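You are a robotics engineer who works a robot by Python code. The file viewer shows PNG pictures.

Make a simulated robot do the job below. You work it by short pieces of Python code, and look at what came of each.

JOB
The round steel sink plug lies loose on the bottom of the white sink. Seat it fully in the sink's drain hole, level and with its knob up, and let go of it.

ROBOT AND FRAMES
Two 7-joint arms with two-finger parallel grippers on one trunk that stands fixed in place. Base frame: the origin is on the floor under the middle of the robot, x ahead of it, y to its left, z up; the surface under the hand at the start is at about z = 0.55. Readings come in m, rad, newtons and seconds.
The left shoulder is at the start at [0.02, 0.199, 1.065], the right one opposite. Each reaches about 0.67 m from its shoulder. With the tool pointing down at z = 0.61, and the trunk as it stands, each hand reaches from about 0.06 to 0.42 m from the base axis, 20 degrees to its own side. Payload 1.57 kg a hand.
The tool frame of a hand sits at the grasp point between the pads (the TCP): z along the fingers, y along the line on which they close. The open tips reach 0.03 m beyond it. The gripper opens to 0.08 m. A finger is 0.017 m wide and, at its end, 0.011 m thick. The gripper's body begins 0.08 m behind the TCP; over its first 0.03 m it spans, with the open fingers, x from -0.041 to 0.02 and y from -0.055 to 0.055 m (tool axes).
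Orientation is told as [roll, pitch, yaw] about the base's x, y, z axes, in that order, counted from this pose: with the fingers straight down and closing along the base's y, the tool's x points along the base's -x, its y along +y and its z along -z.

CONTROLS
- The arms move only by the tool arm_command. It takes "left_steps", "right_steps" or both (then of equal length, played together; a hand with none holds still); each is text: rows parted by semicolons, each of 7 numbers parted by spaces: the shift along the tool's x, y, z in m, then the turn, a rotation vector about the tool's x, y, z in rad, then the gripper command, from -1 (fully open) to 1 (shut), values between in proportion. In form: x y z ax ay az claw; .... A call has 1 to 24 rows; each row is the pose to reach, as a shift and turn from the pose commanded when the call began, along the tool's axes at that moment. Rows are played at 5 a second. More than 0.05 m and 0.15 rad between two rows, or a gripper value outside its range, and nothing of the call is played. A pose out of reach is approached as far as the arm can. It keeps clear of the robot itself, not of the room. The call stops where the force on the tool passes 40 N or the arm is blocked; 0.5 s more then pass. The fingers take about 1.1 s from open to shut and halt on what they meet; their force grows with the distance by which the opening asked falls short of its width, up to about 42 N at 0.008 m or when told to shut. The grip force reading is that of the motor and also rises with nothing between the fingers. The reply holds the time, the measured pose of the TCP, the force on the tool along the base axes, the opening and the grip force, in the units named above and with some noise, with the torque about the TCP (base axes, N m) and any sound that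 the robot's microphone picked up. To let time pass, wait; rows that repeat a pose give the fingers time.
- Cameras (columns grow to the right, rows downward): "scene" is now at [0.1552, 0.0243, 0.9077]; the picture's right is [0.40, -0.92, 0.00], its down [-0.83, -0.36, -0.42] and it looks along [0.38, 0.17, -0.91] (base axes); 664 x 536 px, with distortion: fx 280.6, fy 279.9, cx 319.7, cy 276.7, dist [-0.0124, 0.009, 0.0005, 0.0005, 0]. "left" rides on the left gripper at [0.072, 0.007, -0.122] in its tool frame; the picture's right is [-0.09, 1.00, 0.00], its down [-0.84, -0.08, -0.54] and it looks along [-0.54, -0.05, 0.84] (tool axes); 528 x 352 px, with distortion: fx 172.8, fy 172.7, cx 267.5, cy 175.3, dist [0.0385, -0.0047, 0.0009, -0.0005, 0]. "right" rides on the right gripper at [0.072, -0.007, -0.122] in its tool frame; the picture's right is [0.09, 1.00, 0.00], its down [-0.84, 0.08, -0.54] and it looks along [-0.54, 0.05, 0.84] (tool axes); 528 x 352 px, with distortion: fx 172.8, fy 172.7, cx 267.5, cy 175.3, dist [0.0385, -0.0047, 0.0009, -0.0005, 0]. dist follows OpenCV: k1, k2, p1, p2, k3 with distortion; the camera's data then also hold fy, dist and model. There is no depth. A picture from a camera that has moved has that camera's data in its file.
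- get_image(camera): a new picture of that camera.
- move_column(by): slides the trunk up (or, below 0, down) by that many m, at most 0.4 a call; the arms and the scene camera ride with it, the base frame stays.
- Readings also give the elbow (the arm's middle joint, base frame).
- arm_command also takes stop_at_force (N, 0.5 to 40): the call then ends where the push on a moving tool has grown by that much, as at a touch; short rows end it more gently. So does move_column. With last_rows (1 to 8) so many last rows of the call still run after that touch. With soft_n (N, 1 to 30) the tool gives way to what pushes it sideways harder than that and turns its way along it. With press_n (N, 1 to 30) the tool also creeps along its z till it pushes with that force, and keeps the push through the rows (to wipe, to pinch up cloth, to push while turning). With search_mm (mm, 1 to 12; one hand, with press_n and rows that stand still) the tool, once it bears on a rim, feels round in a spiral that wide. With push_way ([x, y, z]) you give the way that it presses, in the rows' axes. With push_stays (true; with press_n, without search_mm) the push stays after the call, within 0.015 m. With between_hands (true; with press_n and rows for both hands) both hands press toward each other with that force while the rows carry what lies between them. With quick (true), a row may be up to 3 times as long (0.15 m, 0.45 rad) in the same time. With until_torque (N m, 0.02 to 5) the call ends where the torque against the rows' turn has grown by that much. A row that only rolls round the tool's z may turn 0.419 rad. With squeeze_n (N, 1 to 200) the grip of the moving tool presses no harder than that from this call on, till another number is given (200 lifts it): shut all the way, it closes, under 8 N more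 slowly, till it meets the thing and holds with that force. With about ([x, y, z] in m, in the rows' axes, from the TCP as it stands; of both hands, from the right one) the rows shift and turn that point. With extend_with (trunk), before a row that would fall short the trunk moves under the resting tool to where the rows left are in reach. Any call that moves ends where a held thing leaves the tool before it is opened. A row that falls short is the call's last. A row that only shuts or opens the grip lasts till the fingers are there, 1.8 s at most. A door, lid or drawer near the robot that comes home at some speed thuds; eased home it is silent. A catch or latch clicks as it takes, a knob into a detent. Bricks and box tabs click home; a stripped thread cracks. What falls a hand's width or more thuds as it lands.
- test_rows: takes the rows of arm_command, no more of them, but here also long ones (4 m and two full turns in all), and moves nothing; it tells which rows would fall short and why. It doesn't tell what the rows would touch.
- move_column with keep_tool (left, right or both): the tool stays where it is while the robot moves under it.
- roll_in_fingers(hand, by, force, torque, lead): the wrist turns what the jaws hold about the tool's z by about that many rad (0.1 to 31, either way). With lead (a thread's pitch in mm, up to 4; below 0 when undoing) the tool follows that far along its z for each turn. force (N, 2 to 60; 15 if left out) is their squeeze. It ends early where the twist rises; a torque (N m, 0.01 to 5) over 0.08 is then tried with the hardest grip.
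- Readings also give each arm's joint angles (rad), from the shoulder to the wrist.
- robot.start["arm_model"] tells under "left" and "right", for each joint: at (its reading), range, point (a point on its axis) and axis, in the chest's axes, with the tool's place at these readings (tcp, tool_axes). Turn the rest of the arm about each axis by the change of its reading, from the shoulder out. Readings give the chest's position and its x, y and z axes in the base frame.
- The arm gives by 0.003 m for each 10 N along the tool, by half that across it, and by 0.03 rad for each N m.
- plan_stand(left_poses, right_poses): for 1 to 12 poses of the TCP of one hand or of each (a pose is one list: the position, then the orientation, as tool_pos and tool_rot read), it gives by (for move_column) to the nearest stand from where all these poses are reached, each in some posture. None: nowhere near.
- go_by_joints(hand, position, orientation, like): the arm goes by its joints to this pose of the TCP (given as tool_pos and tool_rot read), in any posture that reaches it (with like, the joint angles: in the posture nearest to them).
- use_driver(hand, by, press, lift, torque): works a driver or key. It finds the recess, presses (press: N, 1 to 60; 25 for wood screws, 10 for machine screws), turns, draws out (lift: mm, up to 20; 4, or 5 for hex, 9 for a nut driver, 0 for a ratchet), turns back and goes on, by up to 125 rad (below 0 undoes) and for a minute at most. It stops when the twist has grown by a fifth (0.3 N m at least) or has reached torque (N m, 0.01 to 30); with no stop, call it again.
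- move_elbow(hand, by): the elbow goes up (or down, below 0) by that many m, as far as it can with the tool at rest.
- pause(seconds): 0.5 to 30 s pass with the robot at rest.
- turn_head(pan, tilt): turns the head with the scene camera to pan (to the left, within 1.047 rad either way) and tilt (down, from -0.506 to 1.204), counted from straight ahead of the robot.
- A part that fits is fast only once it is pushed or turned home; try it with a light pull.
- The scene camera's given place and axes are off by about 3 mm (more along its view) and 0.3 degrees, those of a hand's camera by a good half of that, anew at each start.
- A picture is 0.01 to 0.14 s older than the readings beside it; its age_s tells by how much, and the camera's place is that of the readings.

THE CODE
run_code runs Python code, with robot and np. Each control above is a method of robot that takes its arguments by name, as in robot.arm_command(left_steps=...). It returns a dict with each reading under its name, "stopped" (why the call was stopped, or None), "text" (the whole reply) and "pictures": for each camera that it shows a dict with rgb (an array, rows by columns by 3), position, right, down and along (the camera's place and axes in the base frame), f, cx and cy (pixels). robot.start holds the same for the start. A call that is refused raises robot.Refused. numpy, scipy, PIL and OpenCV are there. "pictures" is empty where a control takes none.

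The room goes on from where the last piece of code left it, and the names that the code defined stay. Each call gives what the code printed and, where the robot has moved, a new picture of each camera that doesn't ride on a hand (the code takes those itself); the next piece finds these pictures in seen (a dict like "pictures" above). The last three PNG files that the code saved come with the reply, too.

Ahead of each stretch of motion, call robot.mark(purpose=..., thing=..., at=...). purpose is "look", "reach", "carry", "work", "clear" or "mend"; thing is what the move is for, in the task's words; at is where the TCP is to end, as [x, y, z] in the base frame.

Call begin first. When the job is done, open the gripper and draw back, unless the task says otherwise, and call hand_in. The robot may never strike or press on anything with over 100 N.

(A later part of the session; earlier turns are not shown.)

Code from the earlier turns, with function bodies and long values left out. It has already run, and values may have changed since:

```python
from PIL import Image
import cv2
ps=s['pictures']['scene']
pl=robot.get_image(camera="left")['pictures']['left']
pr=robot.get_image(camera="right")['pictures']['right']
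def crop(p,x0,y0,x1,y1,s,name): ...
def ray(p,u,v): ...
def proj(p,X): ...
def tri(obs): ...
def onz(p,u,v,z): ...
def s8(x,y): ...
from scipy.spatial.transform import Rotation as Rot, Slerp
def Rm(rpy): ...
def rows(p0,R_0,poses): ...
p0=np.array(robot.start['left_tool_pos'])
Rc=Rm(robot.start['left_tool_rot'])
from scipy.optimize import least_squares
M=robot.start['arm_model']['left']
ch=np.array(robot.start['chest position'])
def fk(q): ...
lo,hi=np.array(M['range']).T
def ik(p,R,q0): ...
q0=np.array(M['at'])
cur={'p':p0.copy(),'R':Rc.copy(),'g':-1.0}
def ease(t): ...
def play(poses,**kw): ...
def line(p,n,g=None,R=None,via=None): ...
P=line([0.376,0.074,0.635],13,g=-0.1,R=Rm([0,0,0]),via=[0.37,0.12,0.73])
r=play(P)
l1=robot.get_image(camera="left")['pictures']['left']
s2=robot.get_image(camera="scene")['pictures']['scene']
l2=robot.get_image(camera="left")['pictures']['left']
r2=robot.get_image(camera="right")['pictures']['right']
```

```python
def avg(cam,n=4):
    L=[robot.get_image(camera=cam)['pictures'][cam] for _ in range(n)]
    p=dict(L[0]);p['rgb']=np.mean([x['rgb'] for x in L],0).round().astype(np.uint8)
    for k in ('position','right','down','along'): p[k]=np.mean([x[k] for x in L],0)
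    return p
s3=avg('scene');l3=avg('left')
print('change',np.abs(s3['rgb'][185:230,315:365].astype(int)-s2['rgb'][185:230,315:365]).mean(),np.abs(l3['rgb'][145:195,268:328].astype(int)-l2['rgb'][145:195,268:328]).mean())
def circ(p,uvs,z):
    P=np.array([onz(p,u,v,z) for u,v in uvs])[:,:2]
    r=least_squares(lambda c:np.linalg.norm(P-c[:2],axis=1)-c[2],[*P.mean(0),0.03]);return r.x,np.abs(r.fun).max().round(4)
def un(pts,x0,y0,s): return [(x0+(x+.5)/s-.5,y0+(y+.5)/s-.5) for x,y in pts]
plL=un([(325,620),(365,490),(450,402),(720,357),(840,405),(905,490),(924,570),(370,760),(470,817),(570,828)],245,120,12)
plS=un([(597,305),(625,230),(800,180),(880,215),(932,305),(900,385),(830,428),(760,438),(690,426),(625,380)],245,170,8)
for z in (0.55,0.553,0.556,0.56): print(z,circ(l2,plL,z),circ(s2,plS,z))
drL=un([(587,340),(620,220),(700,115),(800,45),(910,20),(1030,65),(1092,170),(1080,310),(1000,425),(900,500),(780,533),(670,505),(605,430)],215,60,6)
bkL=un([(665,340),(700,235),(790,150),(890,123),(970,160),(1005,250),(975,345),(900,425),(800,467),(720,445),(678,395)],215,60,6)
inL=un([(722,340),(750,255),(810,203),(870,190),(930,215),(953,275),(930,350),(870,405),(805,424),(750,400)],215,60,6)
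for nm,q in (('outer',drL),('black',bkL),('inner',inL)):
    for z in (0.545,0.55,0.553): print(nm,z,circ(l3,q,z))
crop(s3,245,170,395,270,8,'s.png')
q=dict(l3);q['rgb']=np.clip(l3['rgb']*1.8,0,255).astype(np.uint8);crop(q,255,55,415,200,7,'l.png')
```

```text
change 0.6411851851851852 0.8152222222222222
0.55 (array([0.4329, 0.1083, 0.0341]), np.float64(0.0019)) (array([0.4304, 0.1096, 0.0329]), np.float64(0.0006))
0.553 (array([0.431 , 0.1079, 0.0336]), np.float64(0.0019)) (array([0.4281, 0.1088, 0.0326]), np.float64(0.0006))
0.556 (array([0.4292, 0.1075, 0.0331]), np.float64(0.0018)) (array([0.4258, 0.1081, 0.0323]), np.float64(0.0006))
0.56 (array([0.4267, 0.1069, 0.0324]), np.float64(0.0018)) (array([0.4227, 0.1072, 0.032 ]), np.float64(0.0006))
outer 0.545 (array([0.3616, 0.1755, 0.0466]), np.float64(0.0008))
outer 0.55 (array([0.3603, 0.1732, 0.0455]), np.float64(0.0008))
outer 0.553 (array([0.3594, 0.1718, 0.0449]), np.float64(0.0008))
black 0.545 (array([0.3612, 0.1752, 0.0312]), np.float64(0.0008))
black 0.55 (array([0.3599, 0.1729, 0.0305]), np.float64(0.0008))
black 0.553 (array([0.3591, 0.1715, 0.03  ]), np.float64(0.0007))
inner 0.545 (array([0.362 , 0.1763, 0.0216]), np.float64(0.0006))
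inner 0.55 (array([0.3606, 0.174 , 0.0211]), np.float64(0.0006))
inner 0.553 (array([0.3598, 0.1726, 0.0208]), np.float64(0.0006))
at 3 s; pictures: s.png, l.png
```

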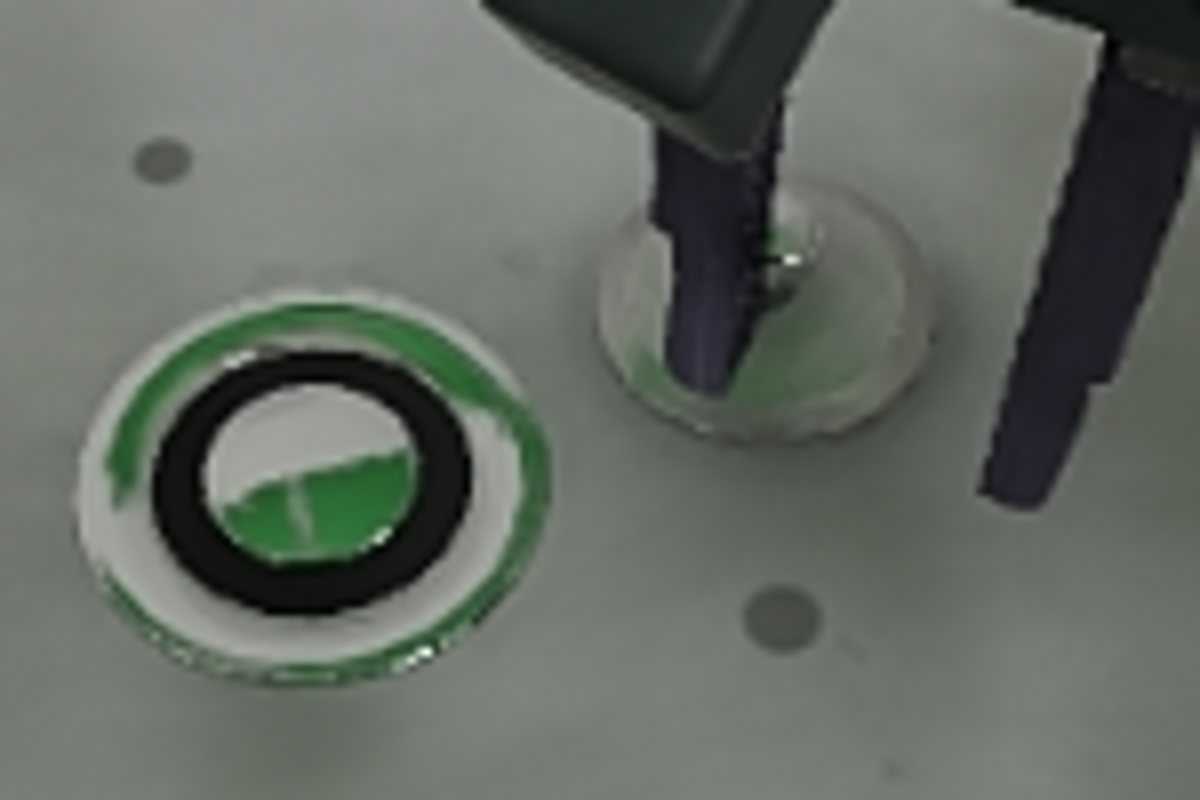

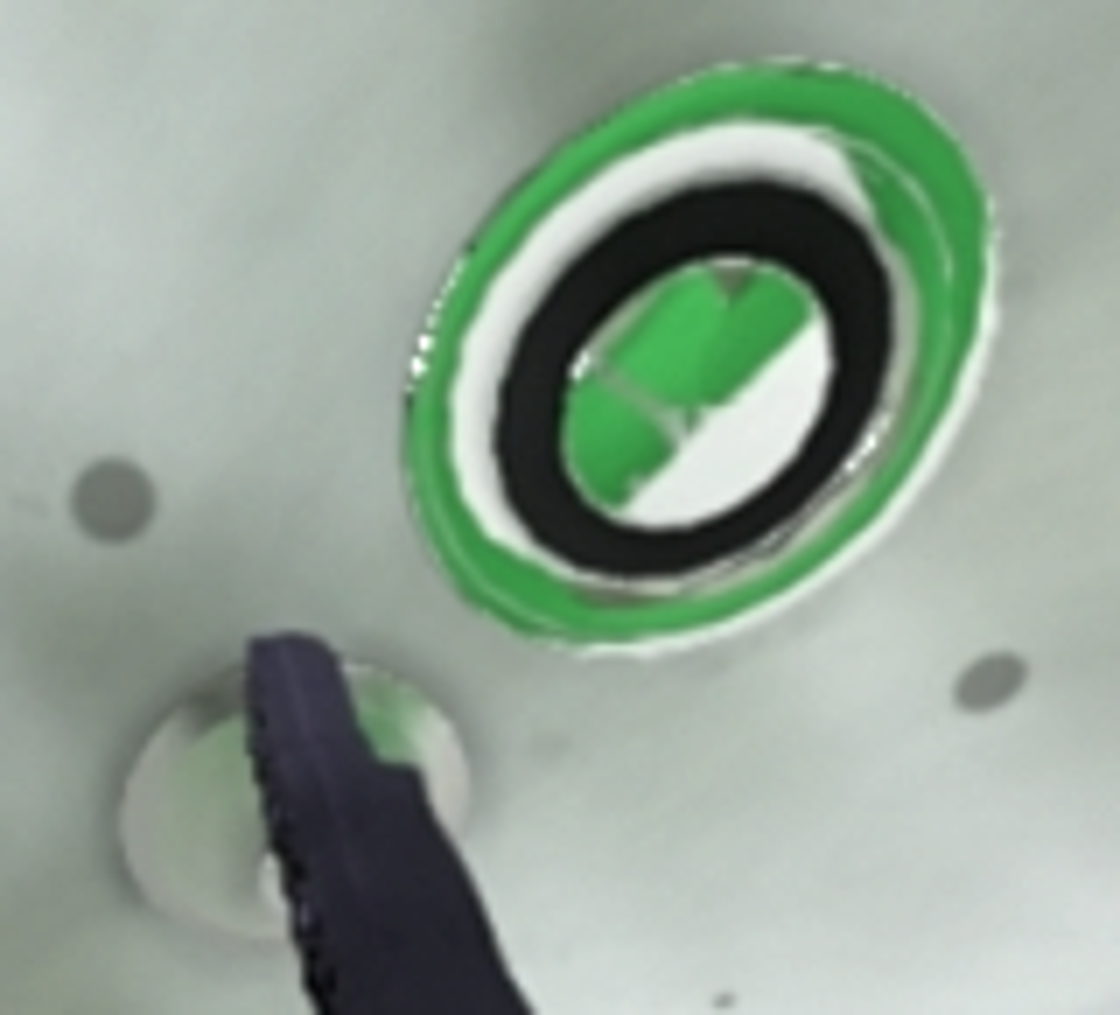

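```python
r3=avg('right')
spots=[[0.4452,-0.0094,0.55],[0.4134,0.2352,0.55],[0.4686,0.2911,0.55],[0.2422,0.2819,0.55],list(onz(s3,342.5,247,0.55)),list(onz(s3,449.5,237.5,0.55))]
def cen(p,X,rad):
    u,v=proj(p,np.array(X))[0];g=p['rgb'].astype(float).mean(2)
    H,W=g.shape
    if not(rad+6<u<W-rad-6 and rad+6<v<H-rad-6): return None
    bg=cv2.medianBlur(g.astype(np.uint8),4*rad+1).astype(float);d=(bg-g)/np.maximum(bg,1)
    yy,xx=np.mgrid[:H,:W]
    for _ in range(6):
        m=((xx-u)**2+(yy-v)**2<rad**2);w=np.clip(d-0.35*d[m].max(),0,None)*m
        u,v=(w*xx).sum()/w.sum(),(w*yy).sum()/w.sum()
    return u,v,d[m].max()
views=[('s',s3,range(6),7),('l',pl,[0,1,2,3,5],5),('r',pr,[0,1,2,3,5],5),('r',r3,[0,3,4,5],5),('l',l3,[1,2,4,5],9)]
obs=[]
for k,(c,p,ids,rad) in enumerate(views):
    for i in ids:
        o=cen(p,spots[i],rad)
        if o: obs.append((k,i,o[0],o[1]));print(k,i,np.round(o,2),np.round(proj(p,np.array(spots[i]))[0],1))
def corr(p,e):
    A=np.array([p['right'],p['down'],p['along']]).T;q=dict(p)
    q['position']=p['position']+A@e[:3];B=A@Rot.from_rotvec(e[3:]).as_matrix()
    q['right'],q['down'],q['along']=B.T;return q
def unpack(x): return {'s':x[:6],'l':x[6:12],'r':x[12:18]},x[18:30].reshape(6,2),x[30],x[31:].reshape(5,6)
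def res(x):
    E,S,z,N=unpack(x);o=[]
    for k,i,u,v in obs:
        c,p=views[k][:2];o+=list((proj(corr(p,E[c]+N[k]),np.r_[S[i],z])[0]-[u,v])/0.2)
    o+=list(E['s']/[.002,.002,.003,.004,.004,.004])
    for c in 'lr': o+=list(E[c]/[.0012,.0012,.0018,.0025,.0025,.0025])
    o+=list((N/np.array([.0003]*3+[.001]*3)).ravel());return np.array(o)
x0=np.r_[np.zeros(18),np.array(spots)[:,:2].ravel(),0.55,np.zeros(30)]
b=least_squares(res,x0,x_scale=0.001);E,S,zf,N=unpack(b.x);print(E,zf,b.cost)
L3=corr(l3,E['l']);S3=corr(s3,E['s']);PS=corr(ps,E['s']);PL=corr(pl,E['l']+N[1]);PR=corr(pr,E['r']+N[2])
print('knob0',tri([(PS,*un([(878,381)],240,185,8)[0]),(PL,*un([(253,510)],130,85,10)[0]),(PR,*un([(283,440)],305,55,10)[0])]))
pS=un([(688,440),(730,340),(800,295),(870,286),(970,315),(1052,450),(1010,555),(880,605),(770,575),(710,505)],240,185,8)
pL=un([(125,420),(160,340),(240,317),(340,350),(430,425),(462,520),(430,600),(360,618),(250,585),(160,505)],130,85,10)
pR=un([(105,420),(135,330),(200,275),(290,252),(370,290),(408,380),(375,490),(300,560),(220,582),(140,535)],305,55,10)
for z in (0.552,0.555,0.558,0.561):
    print(z,'old',circ(PS,pS,z)[0],circ(PL,pL,z)[0],circ(PR,pR,z)[0],'new',circ(L3,plL,z)[0],circ(S3,plS,z)[0])
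bkS=un([(151,485),(185,405),(250,360),(320,349),(400,368),(455,420),(472,480),(450,545),(385,598),(305,615),(220,595),(168,545)],245,170,8)
for z in (0.546,0.549,0.552,0.555): print(z,'drain black',circ(L3,bkL,z)[0],circ(S3,bkS,z)[0],'outer',circ(L3,drL,z)[0])
for lean in (0.18,0.22,0.25,0.3):
    Rg=Rm([0,-lean,-0.15]);tg=np.array([0.427,0.108,0.573])-0.02*Rg[:,2]
    print(lean,Rg[:,2],tg,robot.test_rows(left_steps=rows(cur['p'],cur['R'],[(tg,Rg,0)]))['text'],ik(tg,Rg,np.array(r['left_joint angles']))[0])
```

```text
0 0 [414.25 224.57   0.37] [415.4 225.3]
0 1 [264.82 189.75   0.36] [264.9 190.5]
0 2 [251.48 157.18   0.36] [251.7 158.2]
0 3 [179.52 264.3    0.36] [179.4 265.4]
0 4 [342.28 247.05   0.38] [342.5 247. ]
0 5 [449.04 236.8    0.33] [449.5 237.5]
1 0 [138.31 161.63   0.35] [138.3 160.8]
1 1 [234.66 141.22   0.35] [234.6 140.4]
1 2 [261.39 160.39   0.35] [261.1 159.5]
1 3 [241.73  46.49   0.31] [241.3  45.4]
1 5 [116.23 163.43   0.14] [116.6 162.1]
2 0 [288.49 123.4    0.35] [289.  124.3]
2 1 [390.45 118.51   0.34] [390.9 120. ]
2 2 [401.24 141.86   0.32] [401.6 143.2]
2 3 [461.99  26.31   0.33] [462.2  28.4]
2 5 [266.79 121.44   0.25] [268.  121.9]
3 0 [288.47 123.4    0.36] [289.  124.3]
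3 3 [462.02  26.27   0.3 ] [462.2  28.4]
3 4 [332.69  90.08   0.34] [333.7  91.8]
3 5 [266.81 121.42   0.26] [268.  121.9]
4 1 [396.01 152.03   0.36] [395.8 149.2]
4 2 [426.16 183.49   0.32] [425.5 181. ]
4 4 [270.67 125.93   0.33] [271.  123.3]
4 5 [179.93 189.82   0.24] [179.7 186.5]
{'s': array([ 0.0006, -0.0012, -0.0026, -0.0037,  0.0017, -0.0033]), 'l': array([-0.0008, -0.002 ,  0.0001, -0.0002,  0.0015, -0.0014]), 'r': array([ 0.0006,  0.0016,  0.0007, -0.0038,  0.0014,  0.0016])} 0.5502946922794588 10.302611799599747
knob0 (array([0.3786, 0.0751, 0.5727]), [array([-0.2, -0.2]), array([-0. , -0.1]), array([-0.2,  0. ])])
0.552 old [0.3795 0.0742 0.0345] [0.3783 0.0743 0.034 ] [0.3784 0.0749 0.034 ] new [0.4292 0.1076 0.0335] [0.4296 0.1081 0.0328]
0.555 old [0.3776 0.0738 0.0342] [0.3774 0.0762 0.0337] [0.378  0.0739 0.0338] new [0.4274 0.1072 0.033 ] [0.4273 0.1074 0.0326]
0.558 old [0.3757 0.0734 0.034 ] [0.3766 0.0782 0.0335] [0.3776 0.0729 0.0336] new [0.4255 0.1067 0.0325] [0.425  0.1067 0.0323]
0.561 old [0.3739 0.0729 0.0337] [0.3757 0.0802 0.0332] [0.3773 0.0719 0.0333] new [0.4236 0.1063 0.0321] [0.4227 0.106  0.032 ]
0.546 drain black [0.3588 0.1738 0.0309] [0.3597 0.1735 0.0309] outer [0.3592 0.174  0.0462]
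0.549 drain black [0.358  0.1724 0.0304] [0.358  0.1723 0.0306] outer [0.3584 0.1727 0.0455]
0.552 drain black [0.3572 0.171  0.03  ] [0.3563 0.1711 0.0304] outer [0.3575 0.1713 0.0449]
0.555 drain black [0.3564 0.1697 0.0296] [0.3546 0.1698 0.0301] outer [0.3567 0.1699 0.0442]
0.18 [ 0.177  -0.0268 -0.9838] [0.4235 0.1085 0.5927] every row is in reach [ 0.8423 -0.0217 -1.0135  0.4023  0.7208 -0.9268  0.2865]
0.22 [ 0.2158 -0.0326 -0.9759] [0.4227 0.1087 0.5925] every row is in reach [ 0.785   0.0635 -1.0434  0.5991  0.6739 -0.9491  0.3897]
0.25 [ 0.2446 -0.037  -0.9689] [0.4221 0.1087 0.5924] every row is in reach [ 0.7551  0.1046 -1.0564  0.6915  0.642  -0.9465  0.4433]
0.3 [ 0.2922 -0.0442 -0.9553] [0.4212 0.1089 0.5921] every row is in reach [ 0.7131  0.1571 -1.0715  0.807   0.5869 -0.9298  0.5179]
at 3 s; pictures: scene
```

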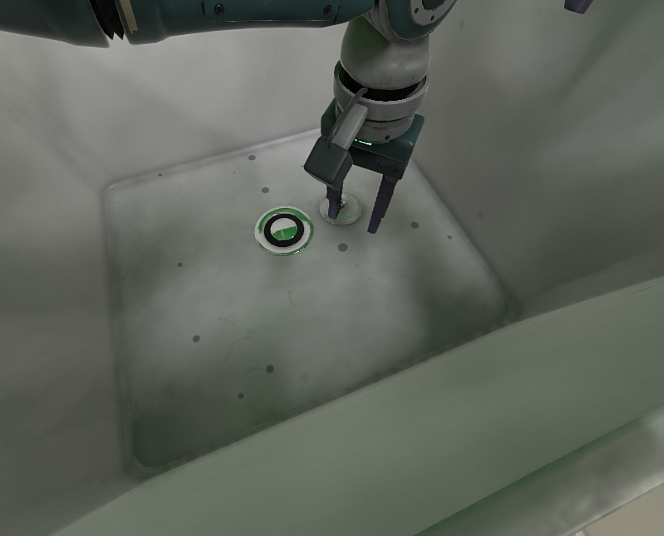

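```python
Rg=Rm([0,-0.23,0]);knob=np.array([0.4288,0.1077,0.5727])
tg=knob-0.021*Rg[:,2]
robot.mark(purpose="reach",thing="the sink plug's knob",at=[float(v) for v in tg])
P=line(tg-0.026*Rg[:,2],7,R=Rg,via=[0.408,0.102,0.637])
r=play(P)
```

```text
time_s: 5.4
left_tool_pos: [0.4175, 0.109, 0.6186]
left_tool_rot: [0.001, -0.227, -0.002]
left_wrist_force: [-0.1, -0.2, -0.8]
left_wrist_torque: [0.0, 0.03, -0.01]
left_opening: 0.0431
left_finger_force: 0.1
left_joint angles: [0.738, 0.168, -1.025, 0.918, 0.576, -1.138, 0.675]
left_elbow: [0.1905, 0.2161, 0.8949]
right_tool_pos: [0.3948, -0.0672, 0.8623]
right_tool_rot: [0.002, 0.001, 0.002]
right_wrist_force: [-0.1, 0.8, -0.7]
right_wrist_torque: [-0.01, 0.0, -0.01]
right_opening: 0.08
right_finger_force: 0.2
right_joint angles: [1.292, 0.211, -1.077, 1.304, 1.173, -1.897, 0.955]
right_elbow: [0.2546, -0.2243, 1.0147]
left joints allow a turn about the tool's z of: [4.014, -2.793]
trunk travel left (down, up): [-0.44, 0.8]
chest position: [-0.0014, 0.0002, 1.0645]
chest axes: [[1.0, 0.0, 0.0], [0.0, 1.0, 0.0], [0.0, 0.0, 1.0]]
head pan, tilt: [0.412, 1.138]
at 5 s; pictures: scene
```

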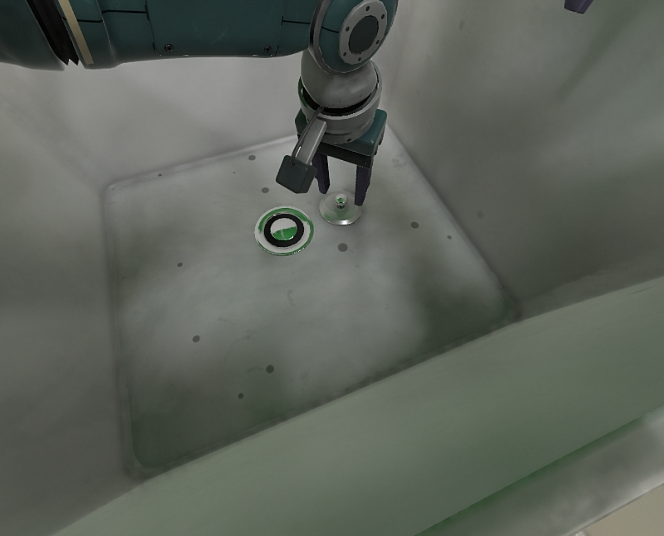

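```python
l4=avg('left');s4=avg('scene');L4=corr(l4,E['l']);S4=corr(s4,E['s'])
print(proj(L4,knob),proj(S4,knob))
def bright(p,k=1.7):
    q=dict(p);q['rgb']=np.clip(p['rgb']*k,0,255).astype(np.uint8);return q
crop(bright(l4),215,85,325,185,10,'l.png');crop(s4,290,160,390,240,12,'s.png')
```

```text
[[269.2214 147.9751]] [[340.9307 199.1294]]
at 5 s; pictures: l.png, s.png
```

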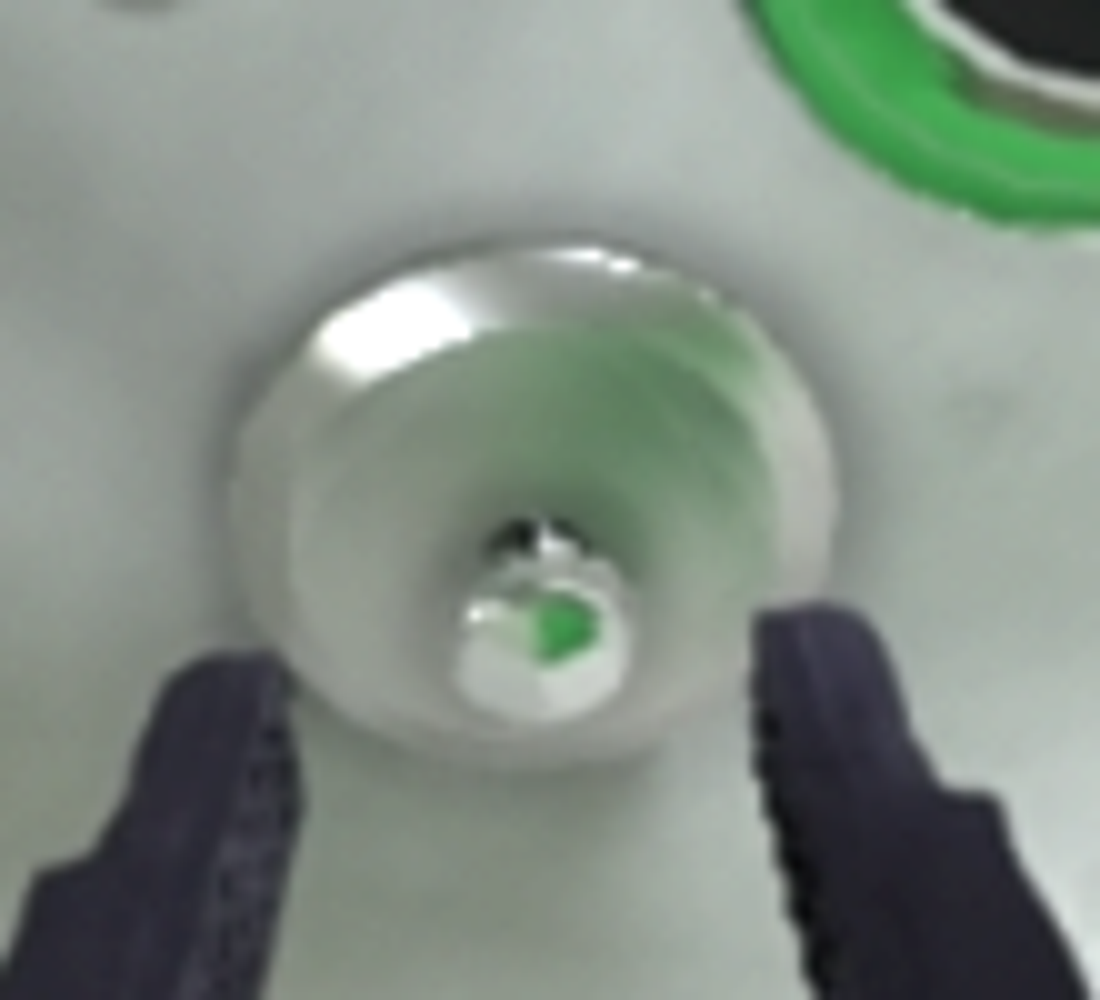

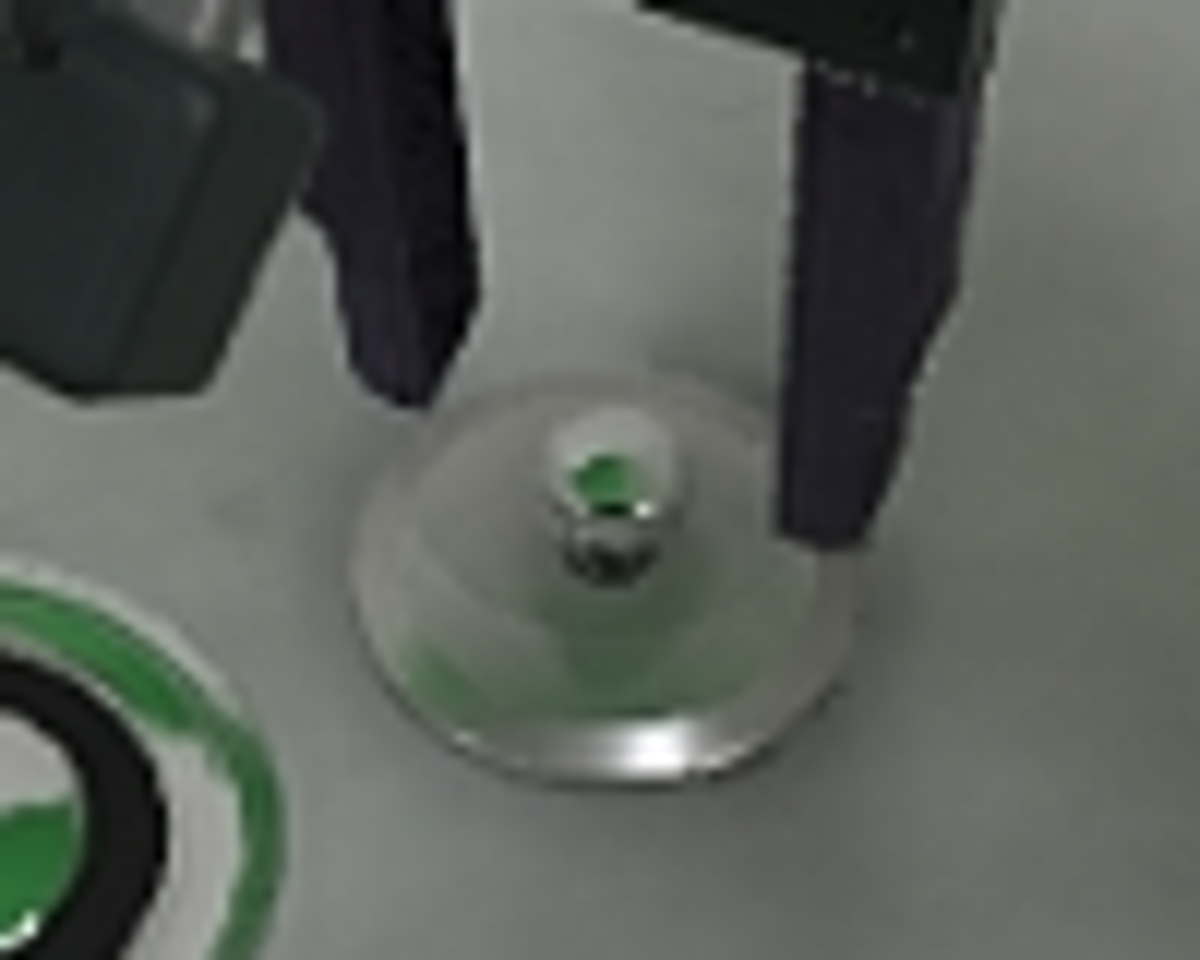

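```python
robot.mark(purpose="reach",thing="the sink plug's knob",at=[float(v) for v in tg])
P=line(tg,5,g=0.1)+[(tg,Rg,1.0)]
r=play(P,squeeze_n=30)
l5=avg('left');s5=avg('scene')
crop(bright(l5),205,95,335,205,8,'l.png');crop(s5,290,160,390,240,12,'s.png')
```

```text
time_s: 7.9
left_tool_pos: [0.4223, 0.1073, 0.5935]
left_tool_rot: [-0.003, -0.229, -0.001]
left_wrist_force: [0.2, 0.3, 0.5]
left_wrist_torque: [0.01, -0.03, 0.0]
left_opening: 0.0198
left_finger_force: 27.5
left_joint angles: [0.768, 0.051, -1.018, 0.623, 0.59, -0.976, 0.579]
left_elbow: [0.1932, 0.1891, 0.8992]
right_tool_pos: [0.3949, -0.0672, 0.8623]
right_tool_rot: [0.002, 0.001, 0.002]
right_wrist_force: [0.6, 0.0, 0.2]
right_wrist_torque: [0.0, 0.02, 0.01]
right_opening: 0.08
right_finger_force: 0.1
right_joint angles: [1.292, 0.211, -1.075, 1.304, 1.173, -1.897, 0.956]
right_elbow: [0.2546, -0.2243, 1.0147]
left joints allow a turn about the tool's z of: [3.665, -2.618]
trunk travel left (down, up): [-0.44, 0.8]
chest position: [-0.0014, 0.0002, 1.0645]
chest axes: [[1.0, 0.0, 0.0], [0.0, 1.0, 0.0], [0.0, 0.0, 1.0]]
head pan, tilt: [0.412, 1.138]
at 8 s; pictures: scene, l.png, s.png
```

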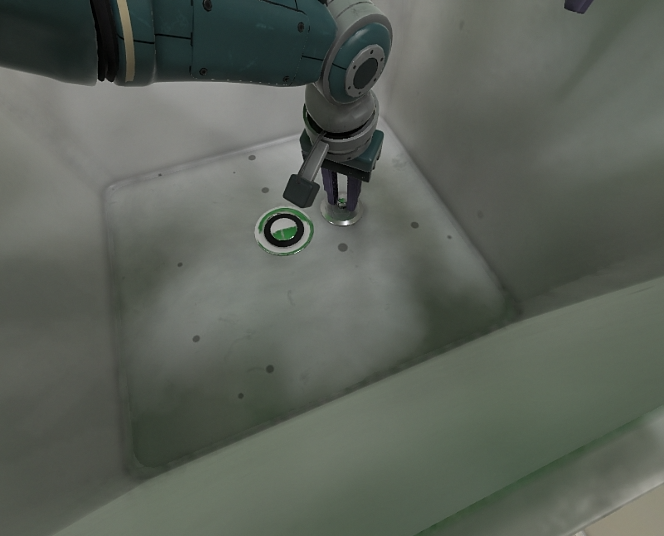

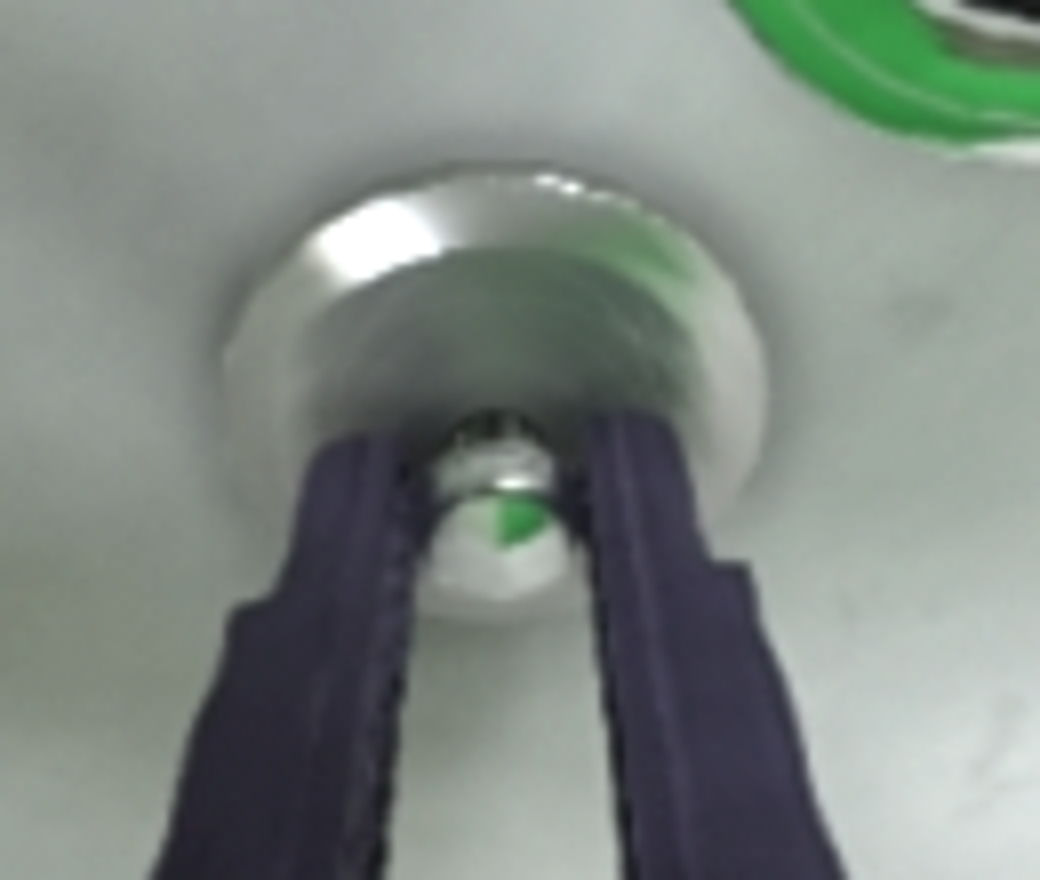

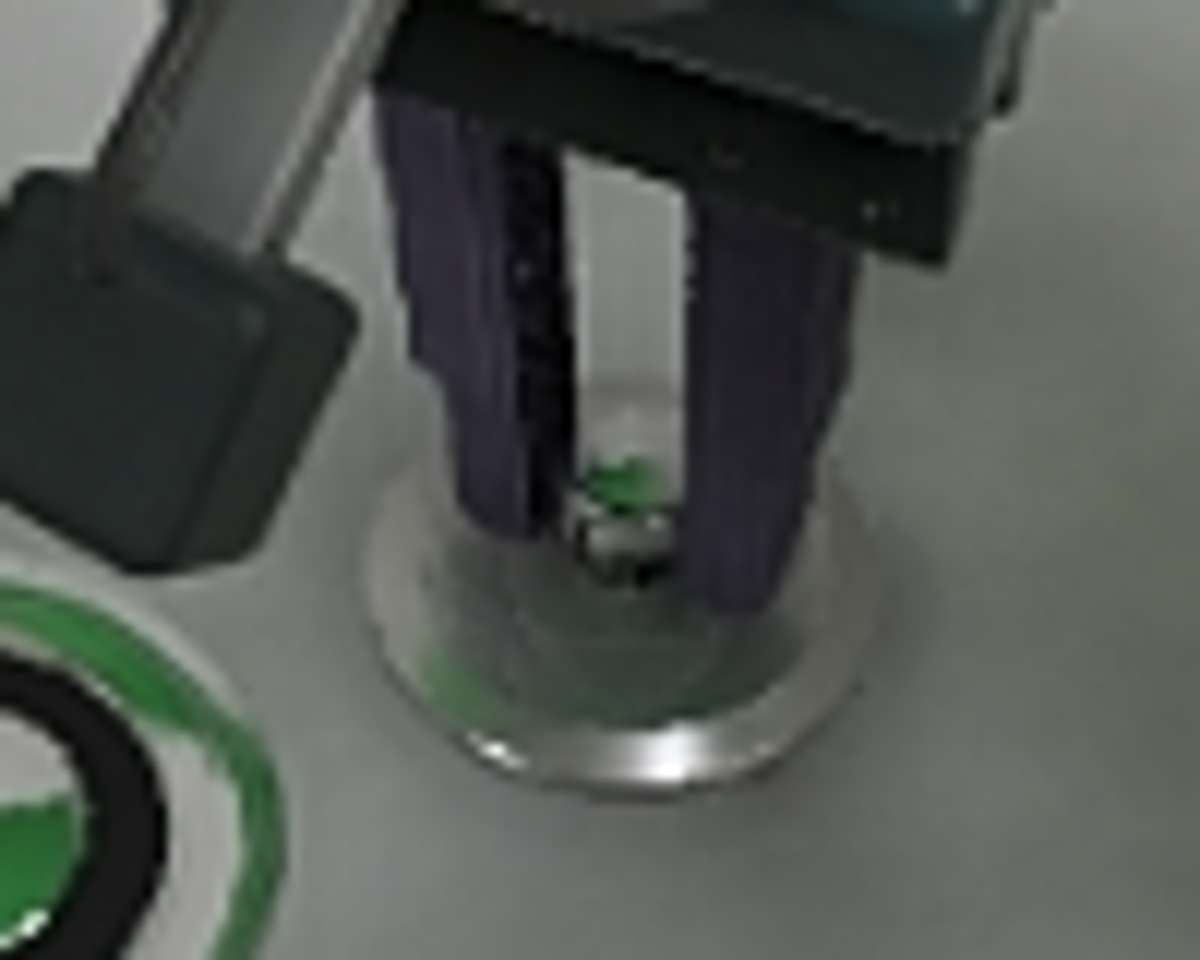

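```python
from scipy.ndimage import map_coordinates
L5=corr(l5,E['l']);S5=corr(s5,E['s'])
def top(p,c,z,half=0.06,n=600):
    a=np.linspace(half,-half,n);X,Y=np.meshgrid(c[0]+a,c[1]+a,indexing='ij')
    uv=proj(p,np.c_[X.ravel(),Y.ravel(),np.full(X.size,z)]).reshape(n,n,2).astype(np.float32)
    return cv2.remap(p['rgb'],uv[...,0],uv[...,1],cv2.INTER_CUBIC)
def blackring(p,c,z,angs=None):
    g=p['rgb'].astype(float).mean(2);pts=[]
    for a in (np.linspace(0,2*np.pi,48,endpoint=False) if angs is None else angs):
        rr=np.linspace(0.026,0.035,91);X=np.c_[c[0]+rr*np.cos(a),c[1]+rr*np.sin(a),np.full(91,z)]
        uv=proj(p,X);v=map_coordinates(g,[uv[:,1],uv[:,0]],order=1);i=np.argmax(v>v[:15].min()+22);pts.append(uv[i])
    return circ(p,pts,z)
for z in (0.548,0.55,0.552):
    print(z,[blackring(p,[0.358,0.172],z) for p in (L3,L4,L5,S5)])
p5=un([(222,370),(260,285),(340,205),(420,172),(500,163),(600,183),(700,245),(755,320),(770,400),(745,490),(245,500),(490,622)],205,95,8)
for z in (0.552,0.553,0.555): print(z,circ(L5,p5,z))
Image.fromarray(np.hstack([top(bright(L5),[0.358,0.172],0.552),top(bright(S5,1.3),[0.358,0.172],0.552)])).save('t.png')
crop(bright(l5),280,0,440,125,7,'l.png')
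```

```text
0.548 [(array([0.3582, 0.1727, 0.0304]), np.float64(0.0003)), (array([0.3589, 0.1712, 0.0302]), np.float64(0.0034)), (array([0.3597, 0.1719, 0.0297]), np.float64(0.0028)), (array([0.3584, 0.1727, 0.0302]), np.float64(0.0007))]
0.55 [(array([0.3576, 0.1718, 0.0302]), np.float64(0.0004)), (array([0.3583, 0.1706, 0.0299]), np.float64(0.0037)), (array([0.3591, 0.1712, 0.0293]), np.float64(0.0028)), (array([0.3573, 0.1718, 0.0301]), np.float64(0.0006))]
0.552 [(array([0.3571, 0.1709, 0.0299]), np.float64(0.0004)), (array([0.3578, 0.1699, 0.0296]), np.float64(0.0039)), (array([0.3586, 0.1704, 0.0289]), np.float64(0.0031)), (array([0.3561, 0.171 , 0.0299]), np.float64(0.0006))]
0.552 (array([0.4304, 0.1049, 0.0347]), np.float64(0.0007))
0.553 (array([0.4296, 0.1049, 0.0345]), np.float64(0.0007))
0.555 (array([0.4281, 0.105 , 0.034 ]), np.float64(0.0007))
at 8 s; pictures: t.png, l.png
```

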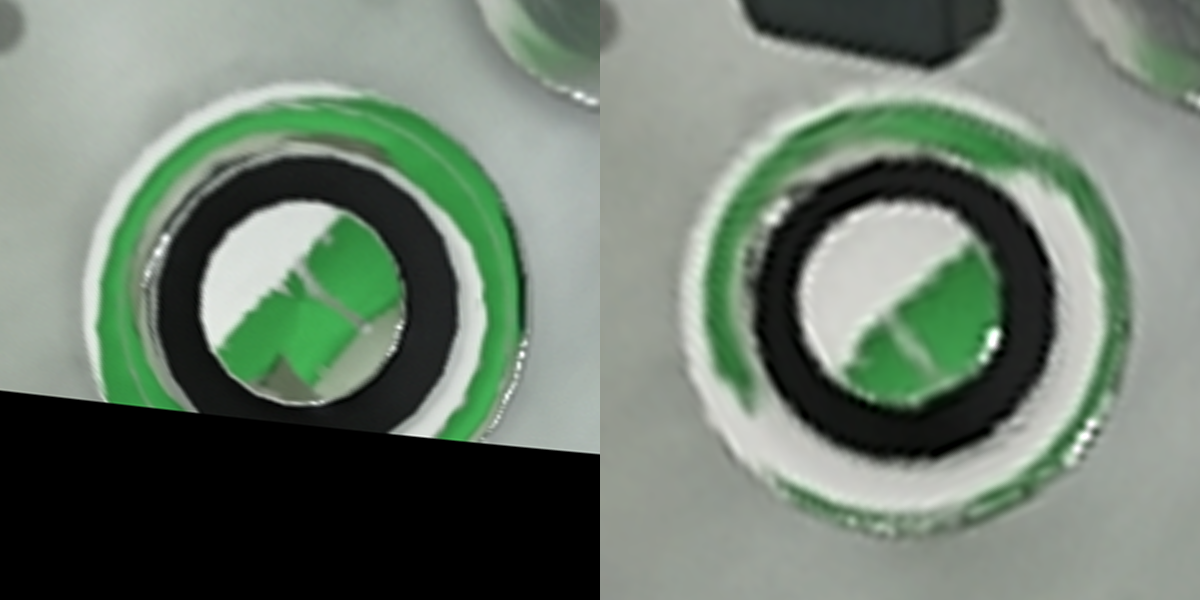

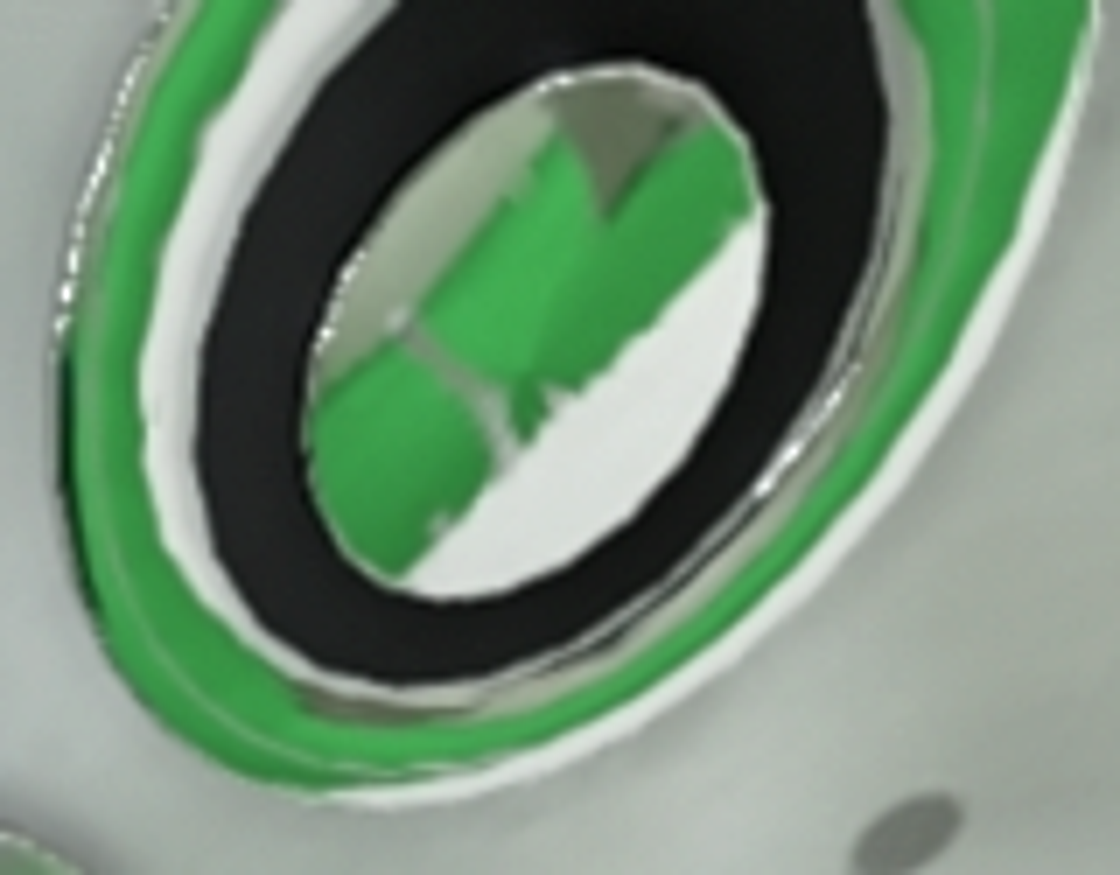

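```python
drain=np.array([0.3577,0.1716])
seat=np.array([0.3520,0.1728,0.592])
robot.mark(purpose="carry",thing="the sink plug, to the drain hole",at=[float(v) for v in seat])
a=cur['p'].copy();d=seat+[0,0,0.018];b_=a+[0,0,0.045];c_=d+[0,0,0.025]
P=[]
for i in range(1,11):
    s=ease(i/10);P.append(((1-s)**3*a+3*s*(1-s)**2*b_+3*s*s*(1-s)*c_+s**3*d,Rg,1.0))
r=play(P)
```

```text
time_s: 10.2
left_tool_pos: [0.3721, 0.1542, 0.6285]
left_tool_rot: [-0.01, -0.245, -0.001]
left_wrist_force: [0.5, 0.7, -0.4]
left_wrist_torque: [-0.02, -0.01, 0.0]
left_opening: 0.0198
left_finger_force: 27.9
left_joint angles: [0.567, 0.496, -1.021, 1.431, 0.576, -1.229, 0.796]
left_elbow: [0.1492, 0.2897, 0.8876]
right_tool_pos: [0.398, -0.0685, 0.8632]
right_tool_rot: [-0.003, -0.003, 0.002]
right_wrist_force: [-0.3, 0.3, 0.0]
right_wrist_torque: [0.05, 0.01, 0.01]
right_opening: 0.08
right_finger_force: 0.1
right_joint angles: [1.288, 0.211, -1.077, 1.304, 1.169, -1.894, 0.955]
right_elbow: [0.2546, -0.2243, 1.0147]
left joints allow a turn about the tool's z of: [4.538, -2.967]
the left forearm leant on something, up to 56 N
trunk travel left (down, up): [-0.442, 0.798]
chest position: [0.0024, -0.0014, 1.0661]
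chest axes: [[1.0, 0.0001, 0.0028], [-0.0001, 1.0, -0.0024], [-0.0028, 0.0024, 1.0]]
head pan, tilt: [0.412, 1.138]
hardest press of base, trunk or arm so far: 52 N
stops so far: 1
stopped in row 8 (left hand): the arm was blocked (forearm on something outside); the commanded pose is now the measured one
at 10 s; hardest press of base, trunk or arm so far: 52 N; pictures: scene
```

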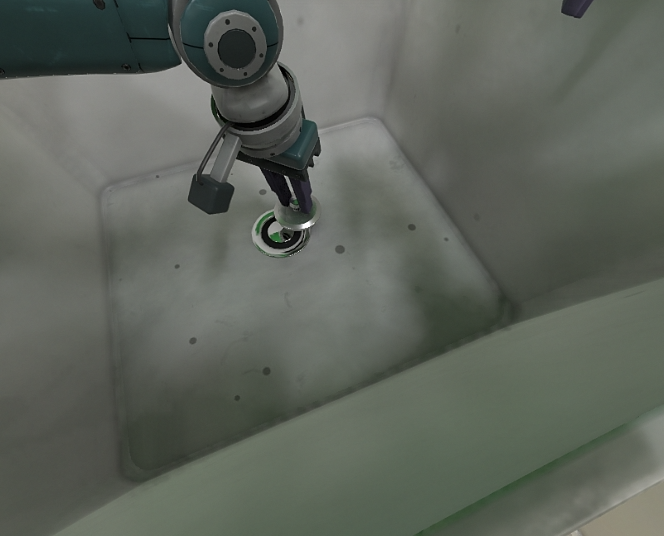

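```python
l6=avg('left');s6=avg('scene');r6=avg('right')
L6=corr(l6,E['l']);S6=corr(s6,E['s']);R6=corr(r6,E['r'])
crop(bright(l6),205,75,335,185,8,'l.png');crop(s6,235,185,335,265,12,'s.png');crop(r6,335,50,425,125,12,'r.png')
```

```text
at 10 s; hardest press of base, trunk or arm so far: 52 N; pictures: l.png, s.png, r.png
```

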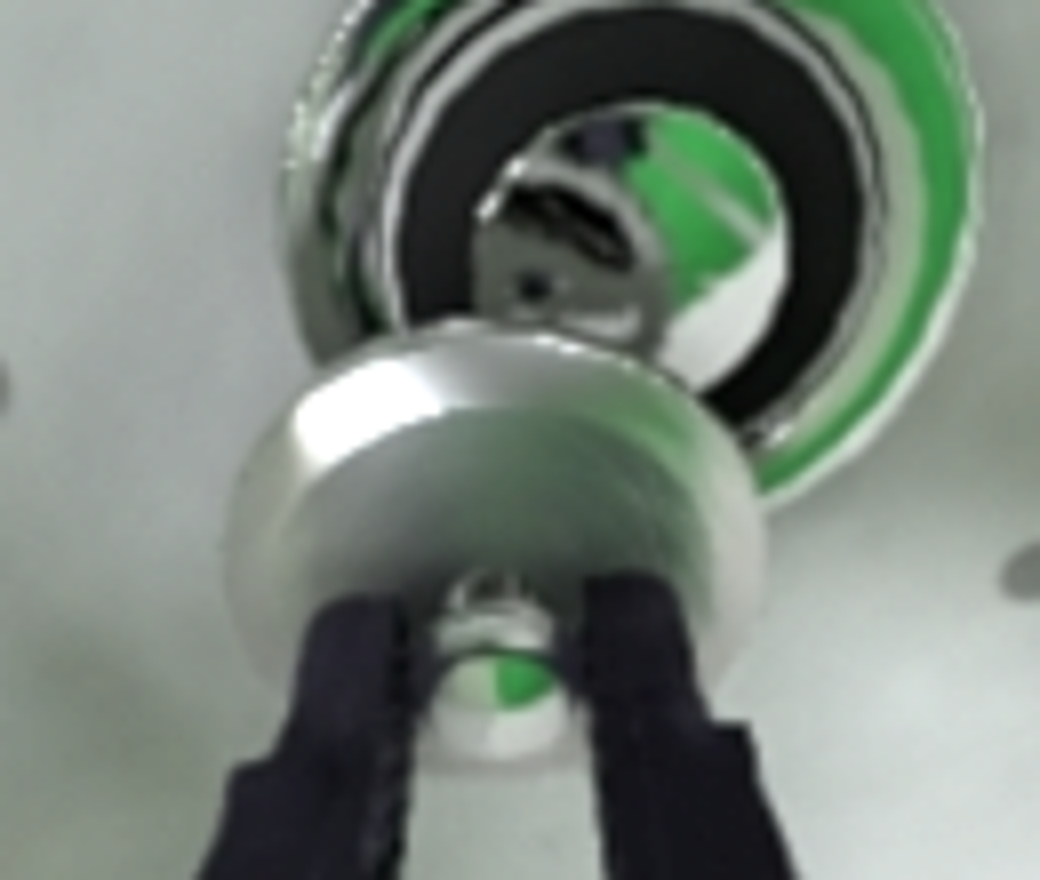

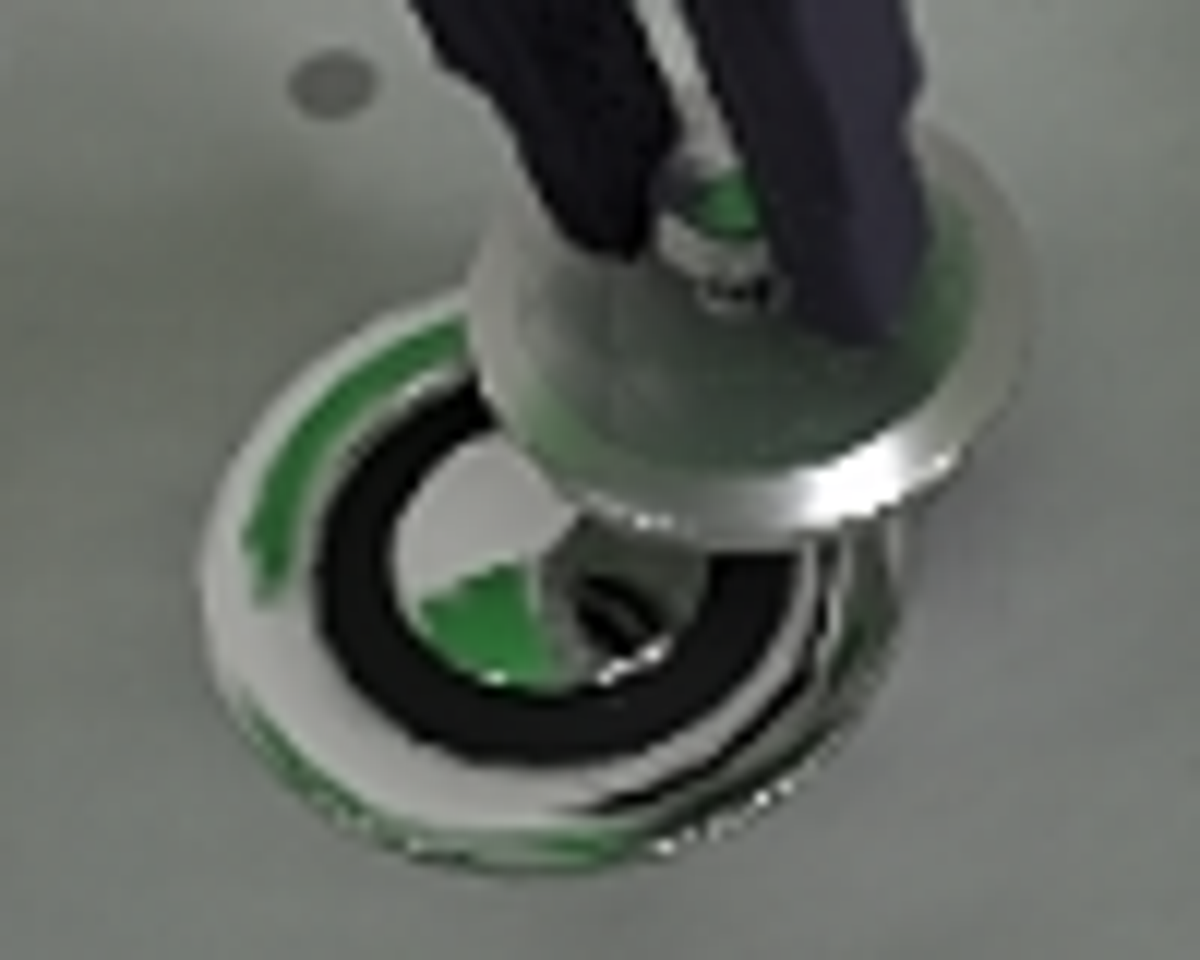

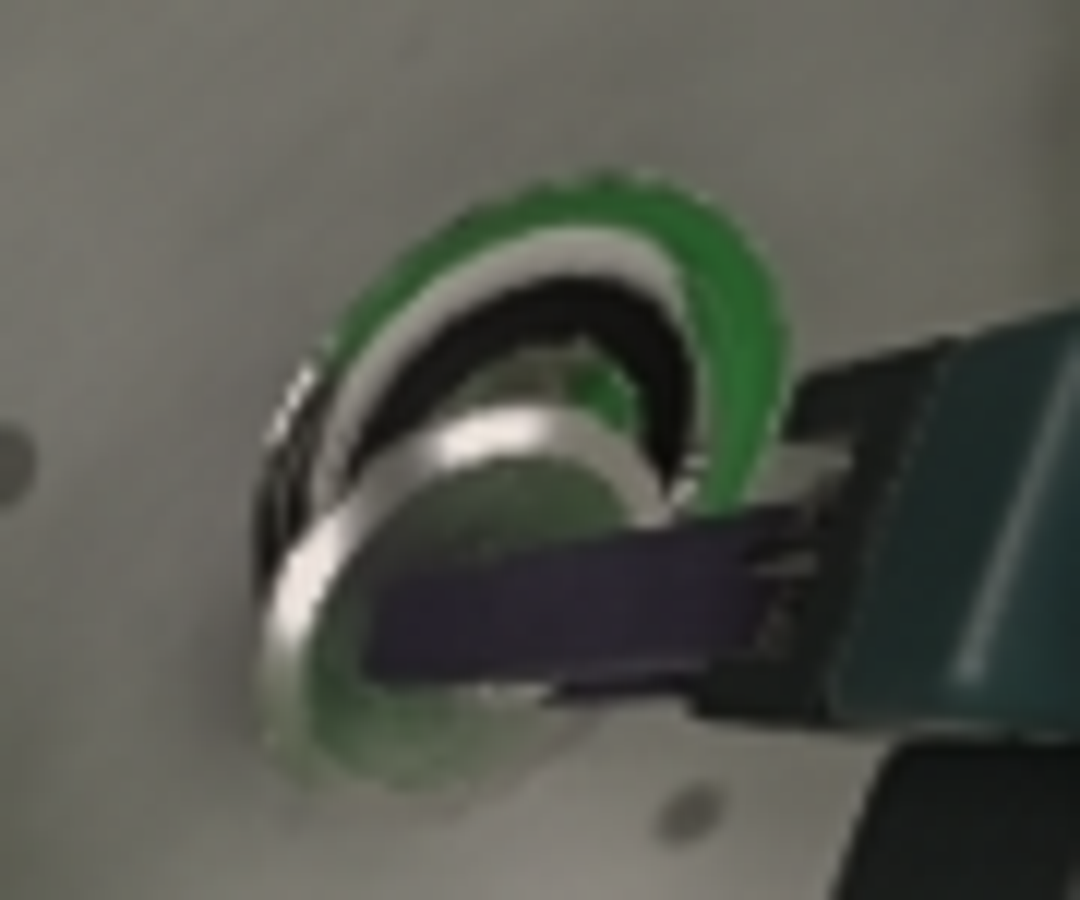

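```python
def ik3(p,R,q0,j3=-1.02):
    def f(q):
        a,b,_=fk(q);return np.r_[a-p,0.2*Rot.from_matrix(b.T@R).as_rotvec(),0.1*(q[2]-j3)]
    x=least_squares(f,q0,bounds=(lo,hi));return x.x,np.linalg.norm(x.fun[:6])
qn=np.array(r['left_joint angles']);mL=np.array([-0.716,0.698,0])
def clr(e): return np.hypot(0.137-e@mL,e[2]-0.855)
print('now',fk(qn)[2][3],clr(fk(qn)[2][3]))
for up in (0,0.01,0.03,0.05,0.06,0.07,0.08):
    for tp in ([0.3721,0.1542,0.6285],seat+[0,0,0.018],seat-[0,0,0.01]):
        q,e=ik3(np.array(tp)-[0,0,up],Rg,qn);el=fk(q)[2][3]+[0,0,up];print(up,np.array(tp),el,round(clr(el),3),round(q[3],2),round(e,4))
crop(r6,0,0,528,352,2,'r.png')
```

```text
now [0.1489 0.2934 0.8856] 0.04941791326716683
0 [0.3721 0.1542 0.6285] [0.1543 0.2872 0.8865] 0.057 1.4 0.0
0 [0.352  0.1728 0.61  ] [0.1367 0.3025 0.8823] 0.036 1.44 0.0
0 [0.352  0.1728 0.582 ] [0.1358 0.2884 0.8744] 0.038 1.29 0.0
0.01 [0.3721 0.1542 0.6285] [0.1534 0.2829 0.8937] 0.063 1.35 0.0
0.01 [0.352  0.1728 0.61  ] [0.1362 0.2978 0.8893] 0.043 1.39 0.0
0.01 [0.352  0.1728 0.582 ] [0.136  0.2826 0.8819] 0.046 1.23 0.0
0.03 [0.3721 0.1542 0.6285] [0.1523 0.2731 0.9087] 0.077 1.24 0.0
0.03 [0.352  0.1728 0.61  ] [0.1358 0.2873 0.9039] 0.059 1.28 0.0
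0.03 [0.352  0.1728 0.582 ] [0.1375 0.2694 0.8976] 0.064 1.09 0.0
0.05 [0.3721 0.1542 0.6285] [0.1524 0.2616 0.9246] 0.094 1.12 0.0
0.05 [0.352  0.1728 0.61  ] [0.1367 0.275  0.9192] 0.077 1.15 0.0
0.05 [0.352  0.1728 0.582 ] [0.1411 0.253  0.9147] 0.086 0.92 0.0
0.06 [0.3721 0.1542 0.6285] [0.1531 0.2549 0.933 ] 0.104 1.05 0.0
0.06 [0.352  0.1728 0.61  ] [0.1378 0.268  0.9272] 0.087 1.07 0.0
0.06 [0.352  0.1728 0.582 ] [0.144  0.2429 0.924 ] 0.099 0.81 0.0
0.07 [0.3721 0.1542 0.6285] [0.1542 0.2474 0.9418] 0.115 0.97 0.0
0.07 [0.352  0.1728 0.61  ] [0.1394 0.2601 0.9356] 0.098 0.99 0.0
0.07 [0.352  0.1728 0.582 ] [0.1483 0.2303 0.9344] 0.114 0.68 0.0
0.08 [0.3721 0.1542 0.6285] [0.1559 0.2389 0.9511] 0.126 0.88 0.0
0.08 [0.352  0.1728 0.61  ] [0.1416 0.2511 0.9445] 0.109 0.9 0.0
0.08 [0.352  0.1728 0.582 ] [0.1554 0.2121 0.9471] 0.136 0.5 0.0
at 10 s; hardest press of base, trunk or arm so far: 52 N; pictures: r.png
```

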